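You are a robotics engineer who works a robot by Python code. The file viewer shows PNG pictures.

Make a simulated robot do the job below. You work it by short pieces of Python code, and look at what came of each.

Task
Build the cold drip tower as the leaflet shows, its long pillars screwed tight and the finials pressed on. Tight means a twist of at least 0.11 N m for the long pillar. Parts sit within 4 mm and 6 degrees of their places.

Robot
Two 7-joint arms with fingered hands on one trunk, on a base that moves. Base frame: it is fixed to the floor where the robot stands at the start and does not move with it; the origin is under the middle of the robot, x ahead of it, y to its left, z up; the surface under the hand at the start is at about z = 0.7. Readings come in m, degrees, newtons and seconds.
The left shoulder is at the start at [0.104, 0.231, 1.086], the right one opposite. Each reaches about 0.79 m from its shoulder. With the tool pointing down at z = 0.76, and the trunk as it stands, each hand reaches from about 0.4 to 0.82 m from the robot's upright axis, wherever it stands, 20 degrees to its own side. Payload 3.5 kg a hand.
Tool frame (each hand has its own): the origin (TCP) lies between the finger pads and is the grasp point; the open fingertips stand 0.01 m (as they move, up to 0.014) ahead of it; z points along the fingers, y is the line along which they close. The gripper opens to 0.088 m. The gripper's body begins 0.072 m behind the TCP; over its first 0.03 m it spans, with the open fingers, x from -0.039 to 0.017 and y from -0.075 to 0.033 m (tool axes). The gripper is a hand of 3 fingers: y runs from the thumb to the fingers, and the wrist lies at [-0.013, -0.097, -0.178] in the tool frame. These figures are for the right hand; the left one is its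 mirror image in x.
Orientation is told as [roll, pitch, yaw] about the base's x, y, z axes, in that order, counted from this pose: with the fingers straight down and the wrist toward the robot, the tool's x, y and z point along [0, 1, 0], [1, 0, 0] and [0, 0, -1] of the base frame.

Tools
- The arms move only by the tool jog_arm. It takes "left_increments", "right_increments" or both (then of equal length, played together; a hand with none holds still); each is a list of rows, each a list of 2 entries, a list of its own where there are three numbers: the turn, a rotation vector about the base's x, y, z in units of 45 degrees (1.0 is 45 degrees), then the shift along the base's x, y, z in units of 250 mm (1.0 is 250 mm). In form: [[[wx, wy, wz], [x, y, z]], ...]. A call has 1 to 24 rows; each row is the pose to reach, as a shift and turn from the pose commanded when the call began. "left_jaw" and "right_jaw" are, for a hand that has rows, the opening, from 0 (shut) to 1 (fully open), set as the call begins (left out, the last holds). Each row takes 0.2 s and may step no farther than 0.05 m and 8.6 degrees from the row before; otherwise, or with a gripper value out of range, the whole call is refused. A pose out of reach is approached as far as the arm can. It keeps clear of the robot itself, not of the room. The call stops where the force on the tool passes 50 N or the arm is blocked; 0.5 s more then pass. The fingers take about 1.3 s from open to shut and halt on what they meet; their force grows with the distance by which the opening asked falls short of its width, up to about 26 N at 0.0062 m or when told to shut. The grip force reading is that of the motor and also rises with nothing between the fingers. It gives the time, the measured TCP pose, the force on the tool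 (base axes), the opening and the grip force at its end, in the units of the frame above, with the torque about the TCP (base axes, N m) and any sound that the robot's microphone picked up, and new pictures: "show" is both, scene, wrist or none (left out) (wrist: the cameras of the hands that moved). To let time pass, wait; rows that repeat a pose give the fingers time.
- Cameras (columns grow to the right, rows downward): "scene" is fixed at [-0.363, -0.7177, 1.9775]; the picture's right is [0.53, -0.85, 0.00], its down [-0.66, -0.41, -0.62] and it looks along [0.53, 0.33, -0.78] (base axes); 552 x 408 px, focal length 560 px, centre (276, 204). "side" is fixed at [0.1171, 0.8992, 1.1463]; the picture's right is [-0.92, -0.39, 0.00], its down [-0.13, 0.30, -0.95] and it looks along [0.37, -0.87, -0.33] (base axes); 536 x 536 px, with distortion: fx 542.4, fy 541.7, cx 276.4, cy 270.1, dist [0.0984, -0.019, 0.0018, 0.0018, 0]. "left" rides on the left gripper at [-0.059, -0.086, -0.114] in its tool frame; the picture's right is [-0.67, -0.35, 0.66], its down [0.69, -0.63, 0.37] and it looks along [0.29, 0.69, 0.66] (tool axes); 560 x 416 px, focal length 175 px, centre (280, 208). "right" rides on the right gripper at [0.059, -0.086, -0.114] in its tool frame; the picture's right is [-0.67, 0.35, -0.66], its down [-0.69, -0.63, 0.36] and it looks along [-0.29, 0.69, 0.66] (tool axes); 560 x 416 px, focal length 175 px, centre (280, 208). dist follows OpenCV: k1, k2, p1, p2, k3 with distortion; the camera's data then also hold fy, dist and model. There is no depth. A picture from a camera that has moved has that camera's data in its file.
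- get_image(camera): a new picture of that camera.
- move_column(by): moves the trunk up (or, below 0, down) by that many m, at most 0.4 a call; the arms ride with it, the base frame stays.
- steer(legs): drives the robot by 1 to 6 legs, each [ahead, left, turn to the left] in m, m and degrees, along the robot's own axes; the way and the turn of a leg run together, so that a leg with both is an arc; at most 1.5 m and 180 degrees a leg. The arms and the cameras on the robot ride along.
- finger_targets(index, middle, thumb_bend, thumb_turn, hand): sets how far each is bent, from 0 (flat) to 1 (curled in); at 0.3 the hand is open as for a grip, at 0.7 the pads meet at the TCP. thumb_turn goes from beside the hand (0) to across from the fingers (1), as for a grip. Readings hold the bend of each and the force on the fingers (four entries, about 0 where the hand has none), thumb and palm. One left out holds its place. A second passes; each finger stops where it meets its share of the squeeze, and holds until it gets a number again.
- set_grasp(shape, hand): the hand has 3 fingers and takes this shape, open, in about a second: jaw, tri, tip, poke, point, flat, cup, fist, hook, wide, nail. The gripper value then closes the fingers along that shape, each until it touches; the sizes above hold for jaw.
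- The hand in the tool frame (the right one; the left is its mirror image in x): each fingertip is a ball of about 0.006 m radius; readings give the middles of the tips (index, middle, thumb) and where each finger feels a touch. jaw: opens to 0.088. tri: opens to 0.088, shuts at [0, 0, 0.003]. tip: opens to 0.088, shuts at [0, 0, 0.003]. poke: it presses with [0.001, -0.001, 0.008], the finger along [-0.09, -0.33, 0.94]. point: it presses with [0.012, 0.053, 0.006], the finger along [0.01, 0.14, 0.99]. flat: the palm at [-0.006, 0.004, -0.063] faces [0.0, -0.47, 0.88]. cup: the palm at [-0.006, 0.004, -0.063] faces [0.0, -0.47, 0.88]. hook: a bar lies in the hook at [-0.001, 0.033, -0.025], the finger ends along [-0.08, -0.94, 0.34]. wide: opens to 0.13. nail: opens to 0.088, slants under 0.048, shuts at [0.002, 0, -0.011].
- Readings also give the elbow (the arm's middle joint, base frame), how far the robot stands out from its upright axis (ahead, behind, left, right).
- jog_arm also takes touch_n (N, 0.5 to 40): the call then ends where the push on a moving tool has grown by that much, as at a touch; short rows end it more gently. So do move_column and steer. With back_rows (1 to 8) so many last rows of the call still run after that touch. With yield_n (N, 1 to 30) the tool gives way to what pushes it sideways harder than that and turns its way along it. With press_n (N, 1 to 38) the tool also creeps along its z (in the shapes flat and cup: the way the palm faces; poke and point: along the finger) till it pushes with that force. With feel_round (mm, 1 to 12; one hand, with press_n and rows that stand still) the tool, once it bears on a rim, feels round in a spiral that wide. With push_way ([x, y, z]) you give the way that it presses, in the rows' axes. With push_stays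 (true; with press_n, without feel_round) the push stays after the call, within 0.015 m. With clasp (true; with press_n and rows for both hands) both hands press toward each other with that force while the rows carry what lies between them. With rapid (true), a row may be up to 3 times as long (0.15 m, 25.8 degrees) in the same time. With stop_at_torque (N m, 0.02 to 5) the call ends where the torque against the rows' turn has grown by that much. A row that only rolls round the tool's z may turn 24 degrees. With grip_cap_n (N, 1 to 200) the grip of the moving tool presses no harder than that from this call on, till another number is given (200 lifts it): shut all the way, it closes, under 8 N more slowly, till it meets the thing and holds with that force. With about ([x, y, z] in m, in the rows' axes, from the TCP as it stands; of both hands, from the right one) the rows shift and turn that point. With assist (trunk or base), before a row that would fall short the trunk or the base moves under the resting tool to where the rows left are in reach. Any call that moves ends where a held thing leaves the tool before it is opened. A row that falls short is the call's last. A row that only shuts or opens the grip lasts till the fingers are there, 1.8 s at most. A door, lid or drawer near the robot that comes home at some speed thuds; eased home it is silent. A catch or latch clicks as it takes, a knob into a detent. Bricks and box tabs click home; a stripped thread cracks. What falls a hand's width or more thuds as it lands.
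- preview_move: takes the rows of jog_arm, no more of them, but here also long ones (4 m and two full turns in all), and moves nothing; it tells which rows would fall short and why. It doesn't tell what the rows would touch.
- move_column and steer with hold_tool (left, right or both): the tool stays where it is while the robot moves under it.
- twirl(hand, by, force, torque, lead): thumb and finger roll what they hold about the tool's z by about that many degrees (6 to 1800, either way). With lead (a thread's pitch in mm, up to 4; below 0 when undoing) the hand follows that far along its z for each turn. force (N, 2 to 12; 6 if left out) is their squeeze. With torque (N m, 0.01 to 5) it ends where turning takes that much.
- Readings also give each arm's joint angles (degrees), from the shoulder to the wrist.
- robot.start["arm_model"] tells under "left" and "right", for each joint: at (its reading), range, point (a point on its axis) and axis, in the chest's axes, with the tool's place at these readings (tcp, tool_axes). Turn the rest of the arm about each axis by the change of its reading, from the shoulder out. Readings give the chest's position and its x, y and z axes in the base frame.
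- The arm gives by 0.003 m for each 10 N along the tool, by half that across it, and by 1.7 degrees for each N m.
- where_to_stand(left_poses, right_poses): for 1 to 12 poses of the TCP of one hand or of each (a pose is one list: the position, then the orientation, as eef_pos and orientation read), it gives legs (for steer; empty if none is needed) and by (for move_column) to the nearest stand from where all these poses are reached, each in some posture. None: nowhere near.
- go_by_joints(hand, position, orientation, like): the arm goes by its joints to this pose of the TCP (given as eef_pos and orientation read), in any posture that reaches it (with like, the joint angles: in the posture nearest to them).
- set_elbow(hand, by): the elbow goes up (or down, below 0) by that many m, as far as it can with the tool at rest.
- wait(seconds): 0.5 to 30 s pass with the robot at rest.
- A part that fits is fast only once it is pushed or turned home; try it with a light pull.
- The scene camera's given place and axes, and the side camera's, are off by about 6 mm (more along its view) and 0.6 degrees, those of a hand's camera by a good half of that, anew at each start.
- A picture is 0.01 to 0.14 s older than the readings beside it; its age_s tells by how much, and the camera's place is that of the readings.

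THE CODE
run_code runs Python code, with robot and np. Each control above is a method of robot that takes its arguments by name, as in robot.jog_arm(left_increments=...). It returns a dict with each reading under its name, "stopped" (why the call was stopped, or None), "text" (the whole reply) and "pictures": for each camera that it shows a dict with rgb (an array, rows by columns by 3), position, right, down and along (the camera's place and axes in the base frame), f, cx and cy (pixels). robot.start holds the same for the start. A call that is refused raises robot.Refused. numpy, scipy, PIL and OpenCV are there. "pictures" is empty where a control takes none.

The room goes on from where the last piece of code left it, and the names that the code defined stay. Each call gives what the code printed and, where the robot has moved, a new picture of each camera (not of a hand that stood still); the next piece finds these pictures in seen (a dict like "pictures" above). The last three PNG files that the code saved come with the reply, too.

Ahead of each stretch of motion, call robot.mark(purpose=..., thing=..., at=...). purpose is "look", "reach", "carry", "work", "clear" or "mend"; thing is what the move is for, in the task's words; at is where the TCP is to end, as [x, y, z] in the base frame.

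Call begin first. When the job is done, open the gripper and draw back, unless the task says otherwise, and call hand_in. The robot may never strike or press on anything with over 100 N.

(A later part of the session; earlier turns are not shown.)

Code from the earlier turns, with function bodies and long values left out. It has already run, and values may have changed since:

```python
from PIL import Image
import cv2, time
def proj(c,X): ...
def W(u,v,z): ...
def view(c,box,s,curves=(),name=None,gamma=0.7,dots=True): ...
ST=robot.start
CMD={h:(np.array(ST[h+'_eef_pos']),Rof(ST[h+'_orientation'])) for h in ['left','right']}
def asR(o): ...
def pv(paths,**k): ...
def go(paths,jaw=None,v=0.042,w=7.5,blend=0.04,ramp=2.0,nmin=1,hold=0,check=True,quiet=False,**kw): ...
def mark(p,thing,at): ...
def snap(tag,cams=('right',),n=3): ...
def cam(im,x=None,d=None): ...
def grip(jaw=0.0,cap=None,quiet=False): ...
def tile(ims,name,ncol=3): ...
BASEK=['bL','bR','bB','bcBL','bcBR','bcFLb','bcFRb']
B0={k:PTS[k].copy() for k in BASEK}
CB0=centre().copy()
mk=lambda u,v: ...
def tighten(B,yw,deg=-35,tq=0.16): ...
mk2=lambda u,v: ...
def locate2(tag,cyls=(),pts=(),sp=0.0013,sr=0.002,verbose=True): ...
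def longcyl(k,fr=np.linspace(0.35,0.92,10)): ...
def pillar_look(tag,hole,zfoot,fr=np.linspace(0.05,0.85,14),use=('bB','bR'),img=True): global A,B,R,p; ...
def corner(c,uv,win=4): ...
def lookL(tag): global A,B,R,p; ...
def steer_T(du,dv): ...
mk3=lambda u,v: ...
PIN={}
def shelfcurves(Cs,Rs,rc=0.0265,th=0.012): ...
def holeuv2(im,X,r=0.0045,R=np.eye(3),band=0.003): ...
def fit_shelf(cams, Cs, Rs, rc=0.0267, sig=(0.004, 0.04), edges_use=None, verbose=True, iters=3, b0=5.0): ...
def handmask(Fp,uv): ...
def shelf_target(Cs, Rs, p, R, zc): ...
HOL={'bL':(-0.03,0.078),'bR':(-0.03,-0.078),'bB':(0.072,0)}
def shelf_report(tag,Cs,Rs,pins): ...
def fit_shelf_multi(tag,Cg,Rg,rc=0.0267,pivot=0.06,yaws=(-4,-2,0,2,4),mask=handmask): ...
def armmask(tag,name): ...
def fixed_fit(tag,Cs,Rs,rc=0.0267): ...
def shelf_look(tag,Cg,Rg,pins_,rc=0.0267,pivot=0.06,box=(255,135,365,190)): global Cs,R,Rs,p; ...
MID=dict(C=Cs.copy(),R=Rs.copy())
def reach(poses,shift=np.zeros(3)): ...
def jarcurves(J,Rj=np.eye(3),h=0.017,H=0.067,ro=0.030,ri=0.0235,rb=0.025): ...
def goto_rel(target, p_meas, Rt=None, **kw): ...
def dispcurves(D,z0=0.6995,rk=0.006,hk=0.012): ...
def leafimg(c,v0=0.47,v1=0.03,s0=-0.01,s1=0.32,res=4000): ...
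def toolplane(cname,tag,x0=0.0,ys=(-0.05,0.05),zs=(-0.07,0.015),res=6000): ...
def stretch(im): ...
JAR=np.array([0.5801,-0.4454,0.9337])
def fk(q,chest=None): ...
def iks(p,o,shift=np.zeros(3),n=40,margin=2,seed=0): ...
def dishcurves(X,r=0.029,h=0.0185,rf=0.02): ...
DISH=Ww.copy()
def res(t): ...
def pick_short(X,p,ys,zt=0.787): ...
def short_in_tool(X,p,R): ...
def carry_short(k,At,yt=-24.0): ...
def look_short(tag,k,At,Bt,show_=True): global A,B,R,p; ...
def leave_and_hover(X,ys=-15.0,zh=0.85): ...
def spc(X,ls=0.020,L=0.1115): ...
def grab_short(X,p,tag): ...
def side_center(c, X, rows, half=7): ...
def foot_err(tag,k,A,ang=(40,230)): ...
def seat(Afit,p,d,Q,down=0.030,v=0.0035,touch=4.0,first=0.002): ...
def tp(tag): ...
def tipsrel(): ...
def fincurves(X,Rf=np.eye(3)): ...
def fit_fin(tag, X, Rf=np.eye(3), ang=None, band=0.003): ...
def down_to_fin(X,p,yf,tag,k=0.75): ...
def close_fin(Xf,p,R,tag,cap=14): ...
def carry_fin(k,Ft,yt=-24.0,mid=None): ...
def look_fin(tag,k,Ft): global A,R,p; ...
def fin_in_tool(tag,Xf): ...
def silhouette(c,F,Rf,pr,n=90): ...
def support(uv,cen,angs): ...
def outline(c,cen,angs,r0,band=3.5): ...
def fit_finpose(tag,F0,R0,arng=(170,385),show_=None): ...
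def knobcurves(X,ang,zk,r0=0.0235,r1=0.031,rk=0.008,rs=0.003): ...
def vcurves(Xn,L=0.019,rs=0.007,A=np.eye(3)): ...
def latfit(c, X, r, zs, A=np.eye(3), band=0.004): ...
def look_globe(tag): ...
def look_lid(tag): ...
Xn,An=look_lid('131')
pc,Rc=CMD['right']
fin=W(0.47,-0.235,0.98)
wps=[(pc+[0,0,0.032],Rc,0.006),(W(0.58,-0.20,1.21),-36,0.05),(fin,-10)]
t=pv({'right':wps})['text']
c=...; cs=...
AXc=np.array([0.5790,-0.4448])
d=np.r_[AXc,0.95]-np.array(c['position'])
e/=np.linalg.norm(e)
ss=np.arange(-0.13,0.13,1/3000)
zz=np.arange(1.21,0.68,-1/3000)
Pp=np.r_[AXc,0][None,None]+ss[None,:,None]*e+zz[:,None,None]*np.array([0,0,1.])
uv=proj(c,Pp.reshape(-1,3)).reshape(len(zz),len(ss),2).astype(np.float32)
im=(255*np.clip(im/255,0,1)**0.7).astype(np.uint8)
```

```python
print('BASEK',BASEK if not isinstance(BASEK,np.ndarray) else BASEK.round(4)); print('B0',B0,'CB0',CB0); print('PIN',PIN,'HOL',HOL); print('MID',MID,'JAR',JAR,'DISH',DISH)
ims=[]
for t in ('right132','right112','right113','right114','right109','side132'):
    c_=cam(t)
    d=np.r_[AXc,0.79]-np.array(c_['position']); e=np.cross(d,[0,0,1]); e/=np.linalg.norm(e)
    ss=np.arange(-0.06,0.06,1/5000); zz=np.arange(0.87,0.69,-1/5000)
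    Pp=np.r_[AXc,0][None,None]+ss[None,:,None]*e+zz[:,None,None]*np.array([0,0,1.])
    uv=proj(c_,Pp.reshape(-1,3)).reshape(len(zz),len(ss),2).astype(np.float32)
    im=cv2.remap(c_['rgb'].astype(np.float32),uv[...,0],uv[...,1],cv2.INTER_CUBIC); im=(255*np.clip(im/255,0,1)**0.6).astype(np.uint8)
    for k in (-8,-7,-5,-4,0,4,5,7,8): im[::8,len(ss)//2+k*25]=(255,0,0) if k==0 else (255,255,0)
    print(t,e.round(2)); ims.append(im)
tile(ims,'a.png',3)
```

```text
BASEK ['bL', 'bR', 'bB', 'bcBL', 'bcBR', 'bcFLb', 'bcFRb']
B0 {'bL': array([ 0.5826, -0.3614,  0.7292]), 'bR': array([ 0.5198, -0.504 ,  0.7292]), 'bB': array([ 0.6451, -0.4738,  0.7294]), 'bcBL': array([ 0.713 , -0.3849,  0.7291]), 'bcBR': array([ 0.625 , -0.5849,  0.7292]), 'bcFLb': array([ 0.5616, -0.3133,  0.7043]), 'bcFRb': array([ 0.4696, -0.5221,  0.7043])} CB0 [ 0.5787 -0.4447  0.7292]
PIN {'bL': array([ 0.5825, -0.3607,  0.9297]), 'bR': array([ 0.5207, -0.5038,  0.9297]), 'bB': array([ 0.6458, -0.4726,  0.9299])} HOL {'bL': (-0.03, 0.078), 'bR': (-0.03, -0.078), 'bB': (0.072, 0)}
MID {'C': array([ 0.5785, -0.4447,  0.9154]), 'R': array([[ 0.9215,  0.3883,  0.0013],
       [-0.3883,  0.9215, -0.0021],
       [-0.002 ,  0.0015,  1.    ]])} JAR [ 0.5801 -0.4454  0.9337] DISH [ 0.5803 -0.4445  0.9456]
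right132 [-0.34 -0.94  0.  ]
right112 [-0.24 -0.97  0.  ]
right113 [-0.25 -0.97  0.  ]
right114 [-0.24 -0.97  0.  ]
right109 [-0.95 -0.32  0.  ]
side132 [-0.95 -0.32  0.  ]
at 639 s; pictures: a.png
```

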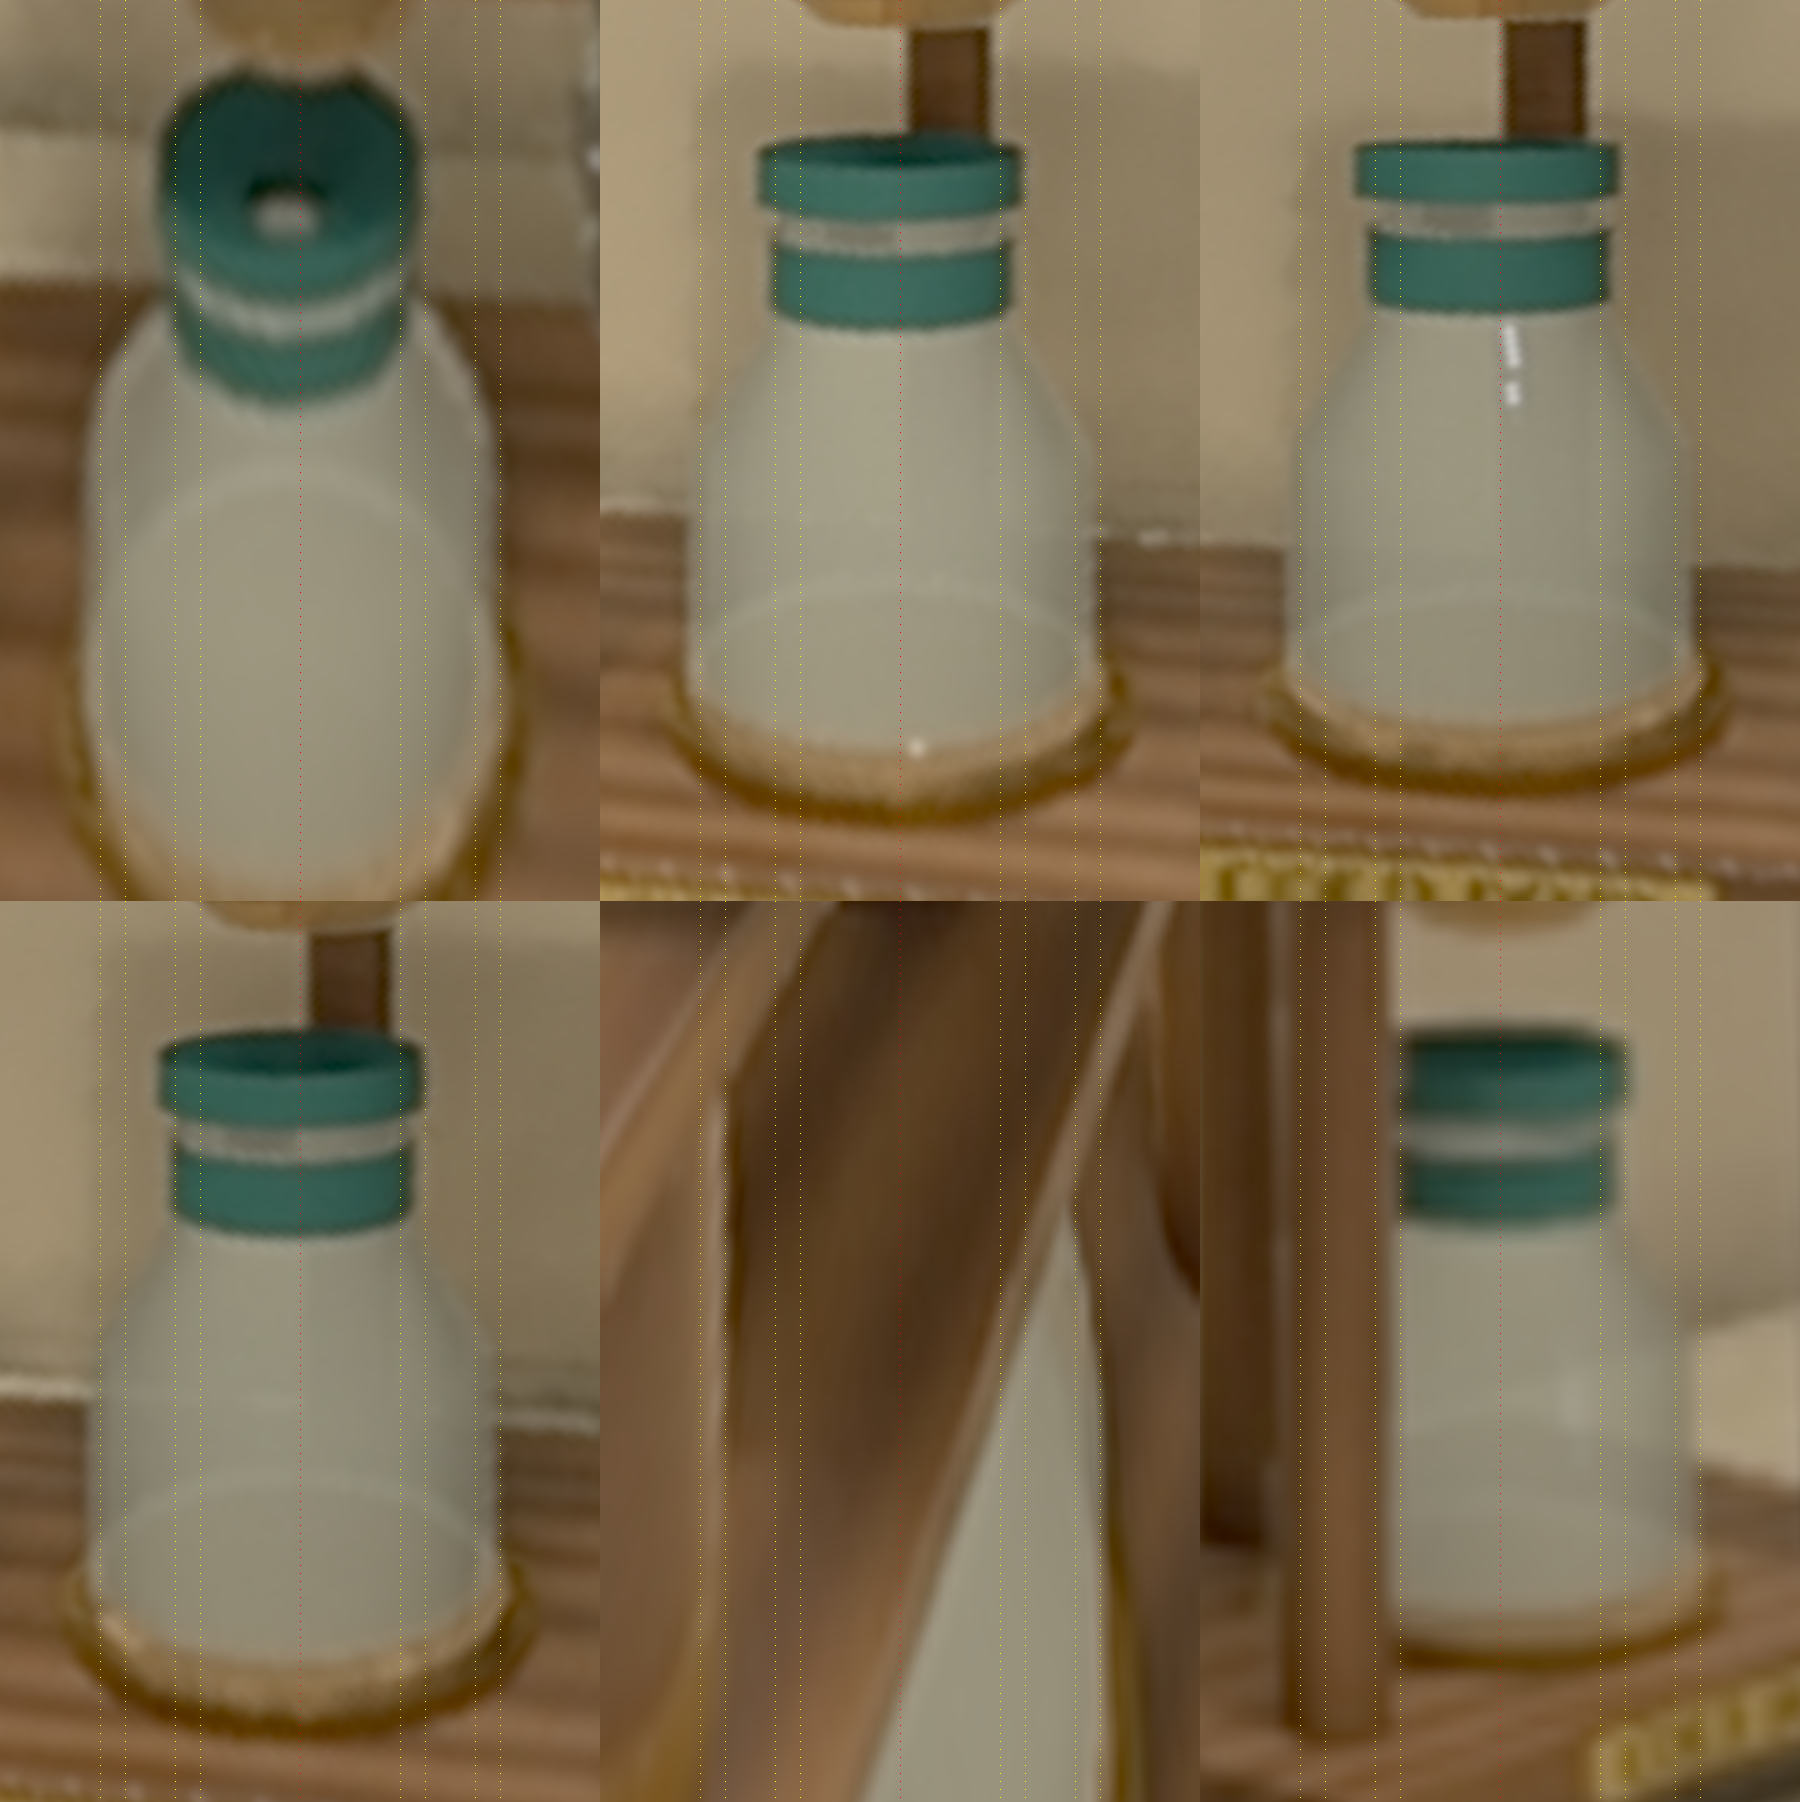

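Request:
hand_in()

```text
Handed in.
```

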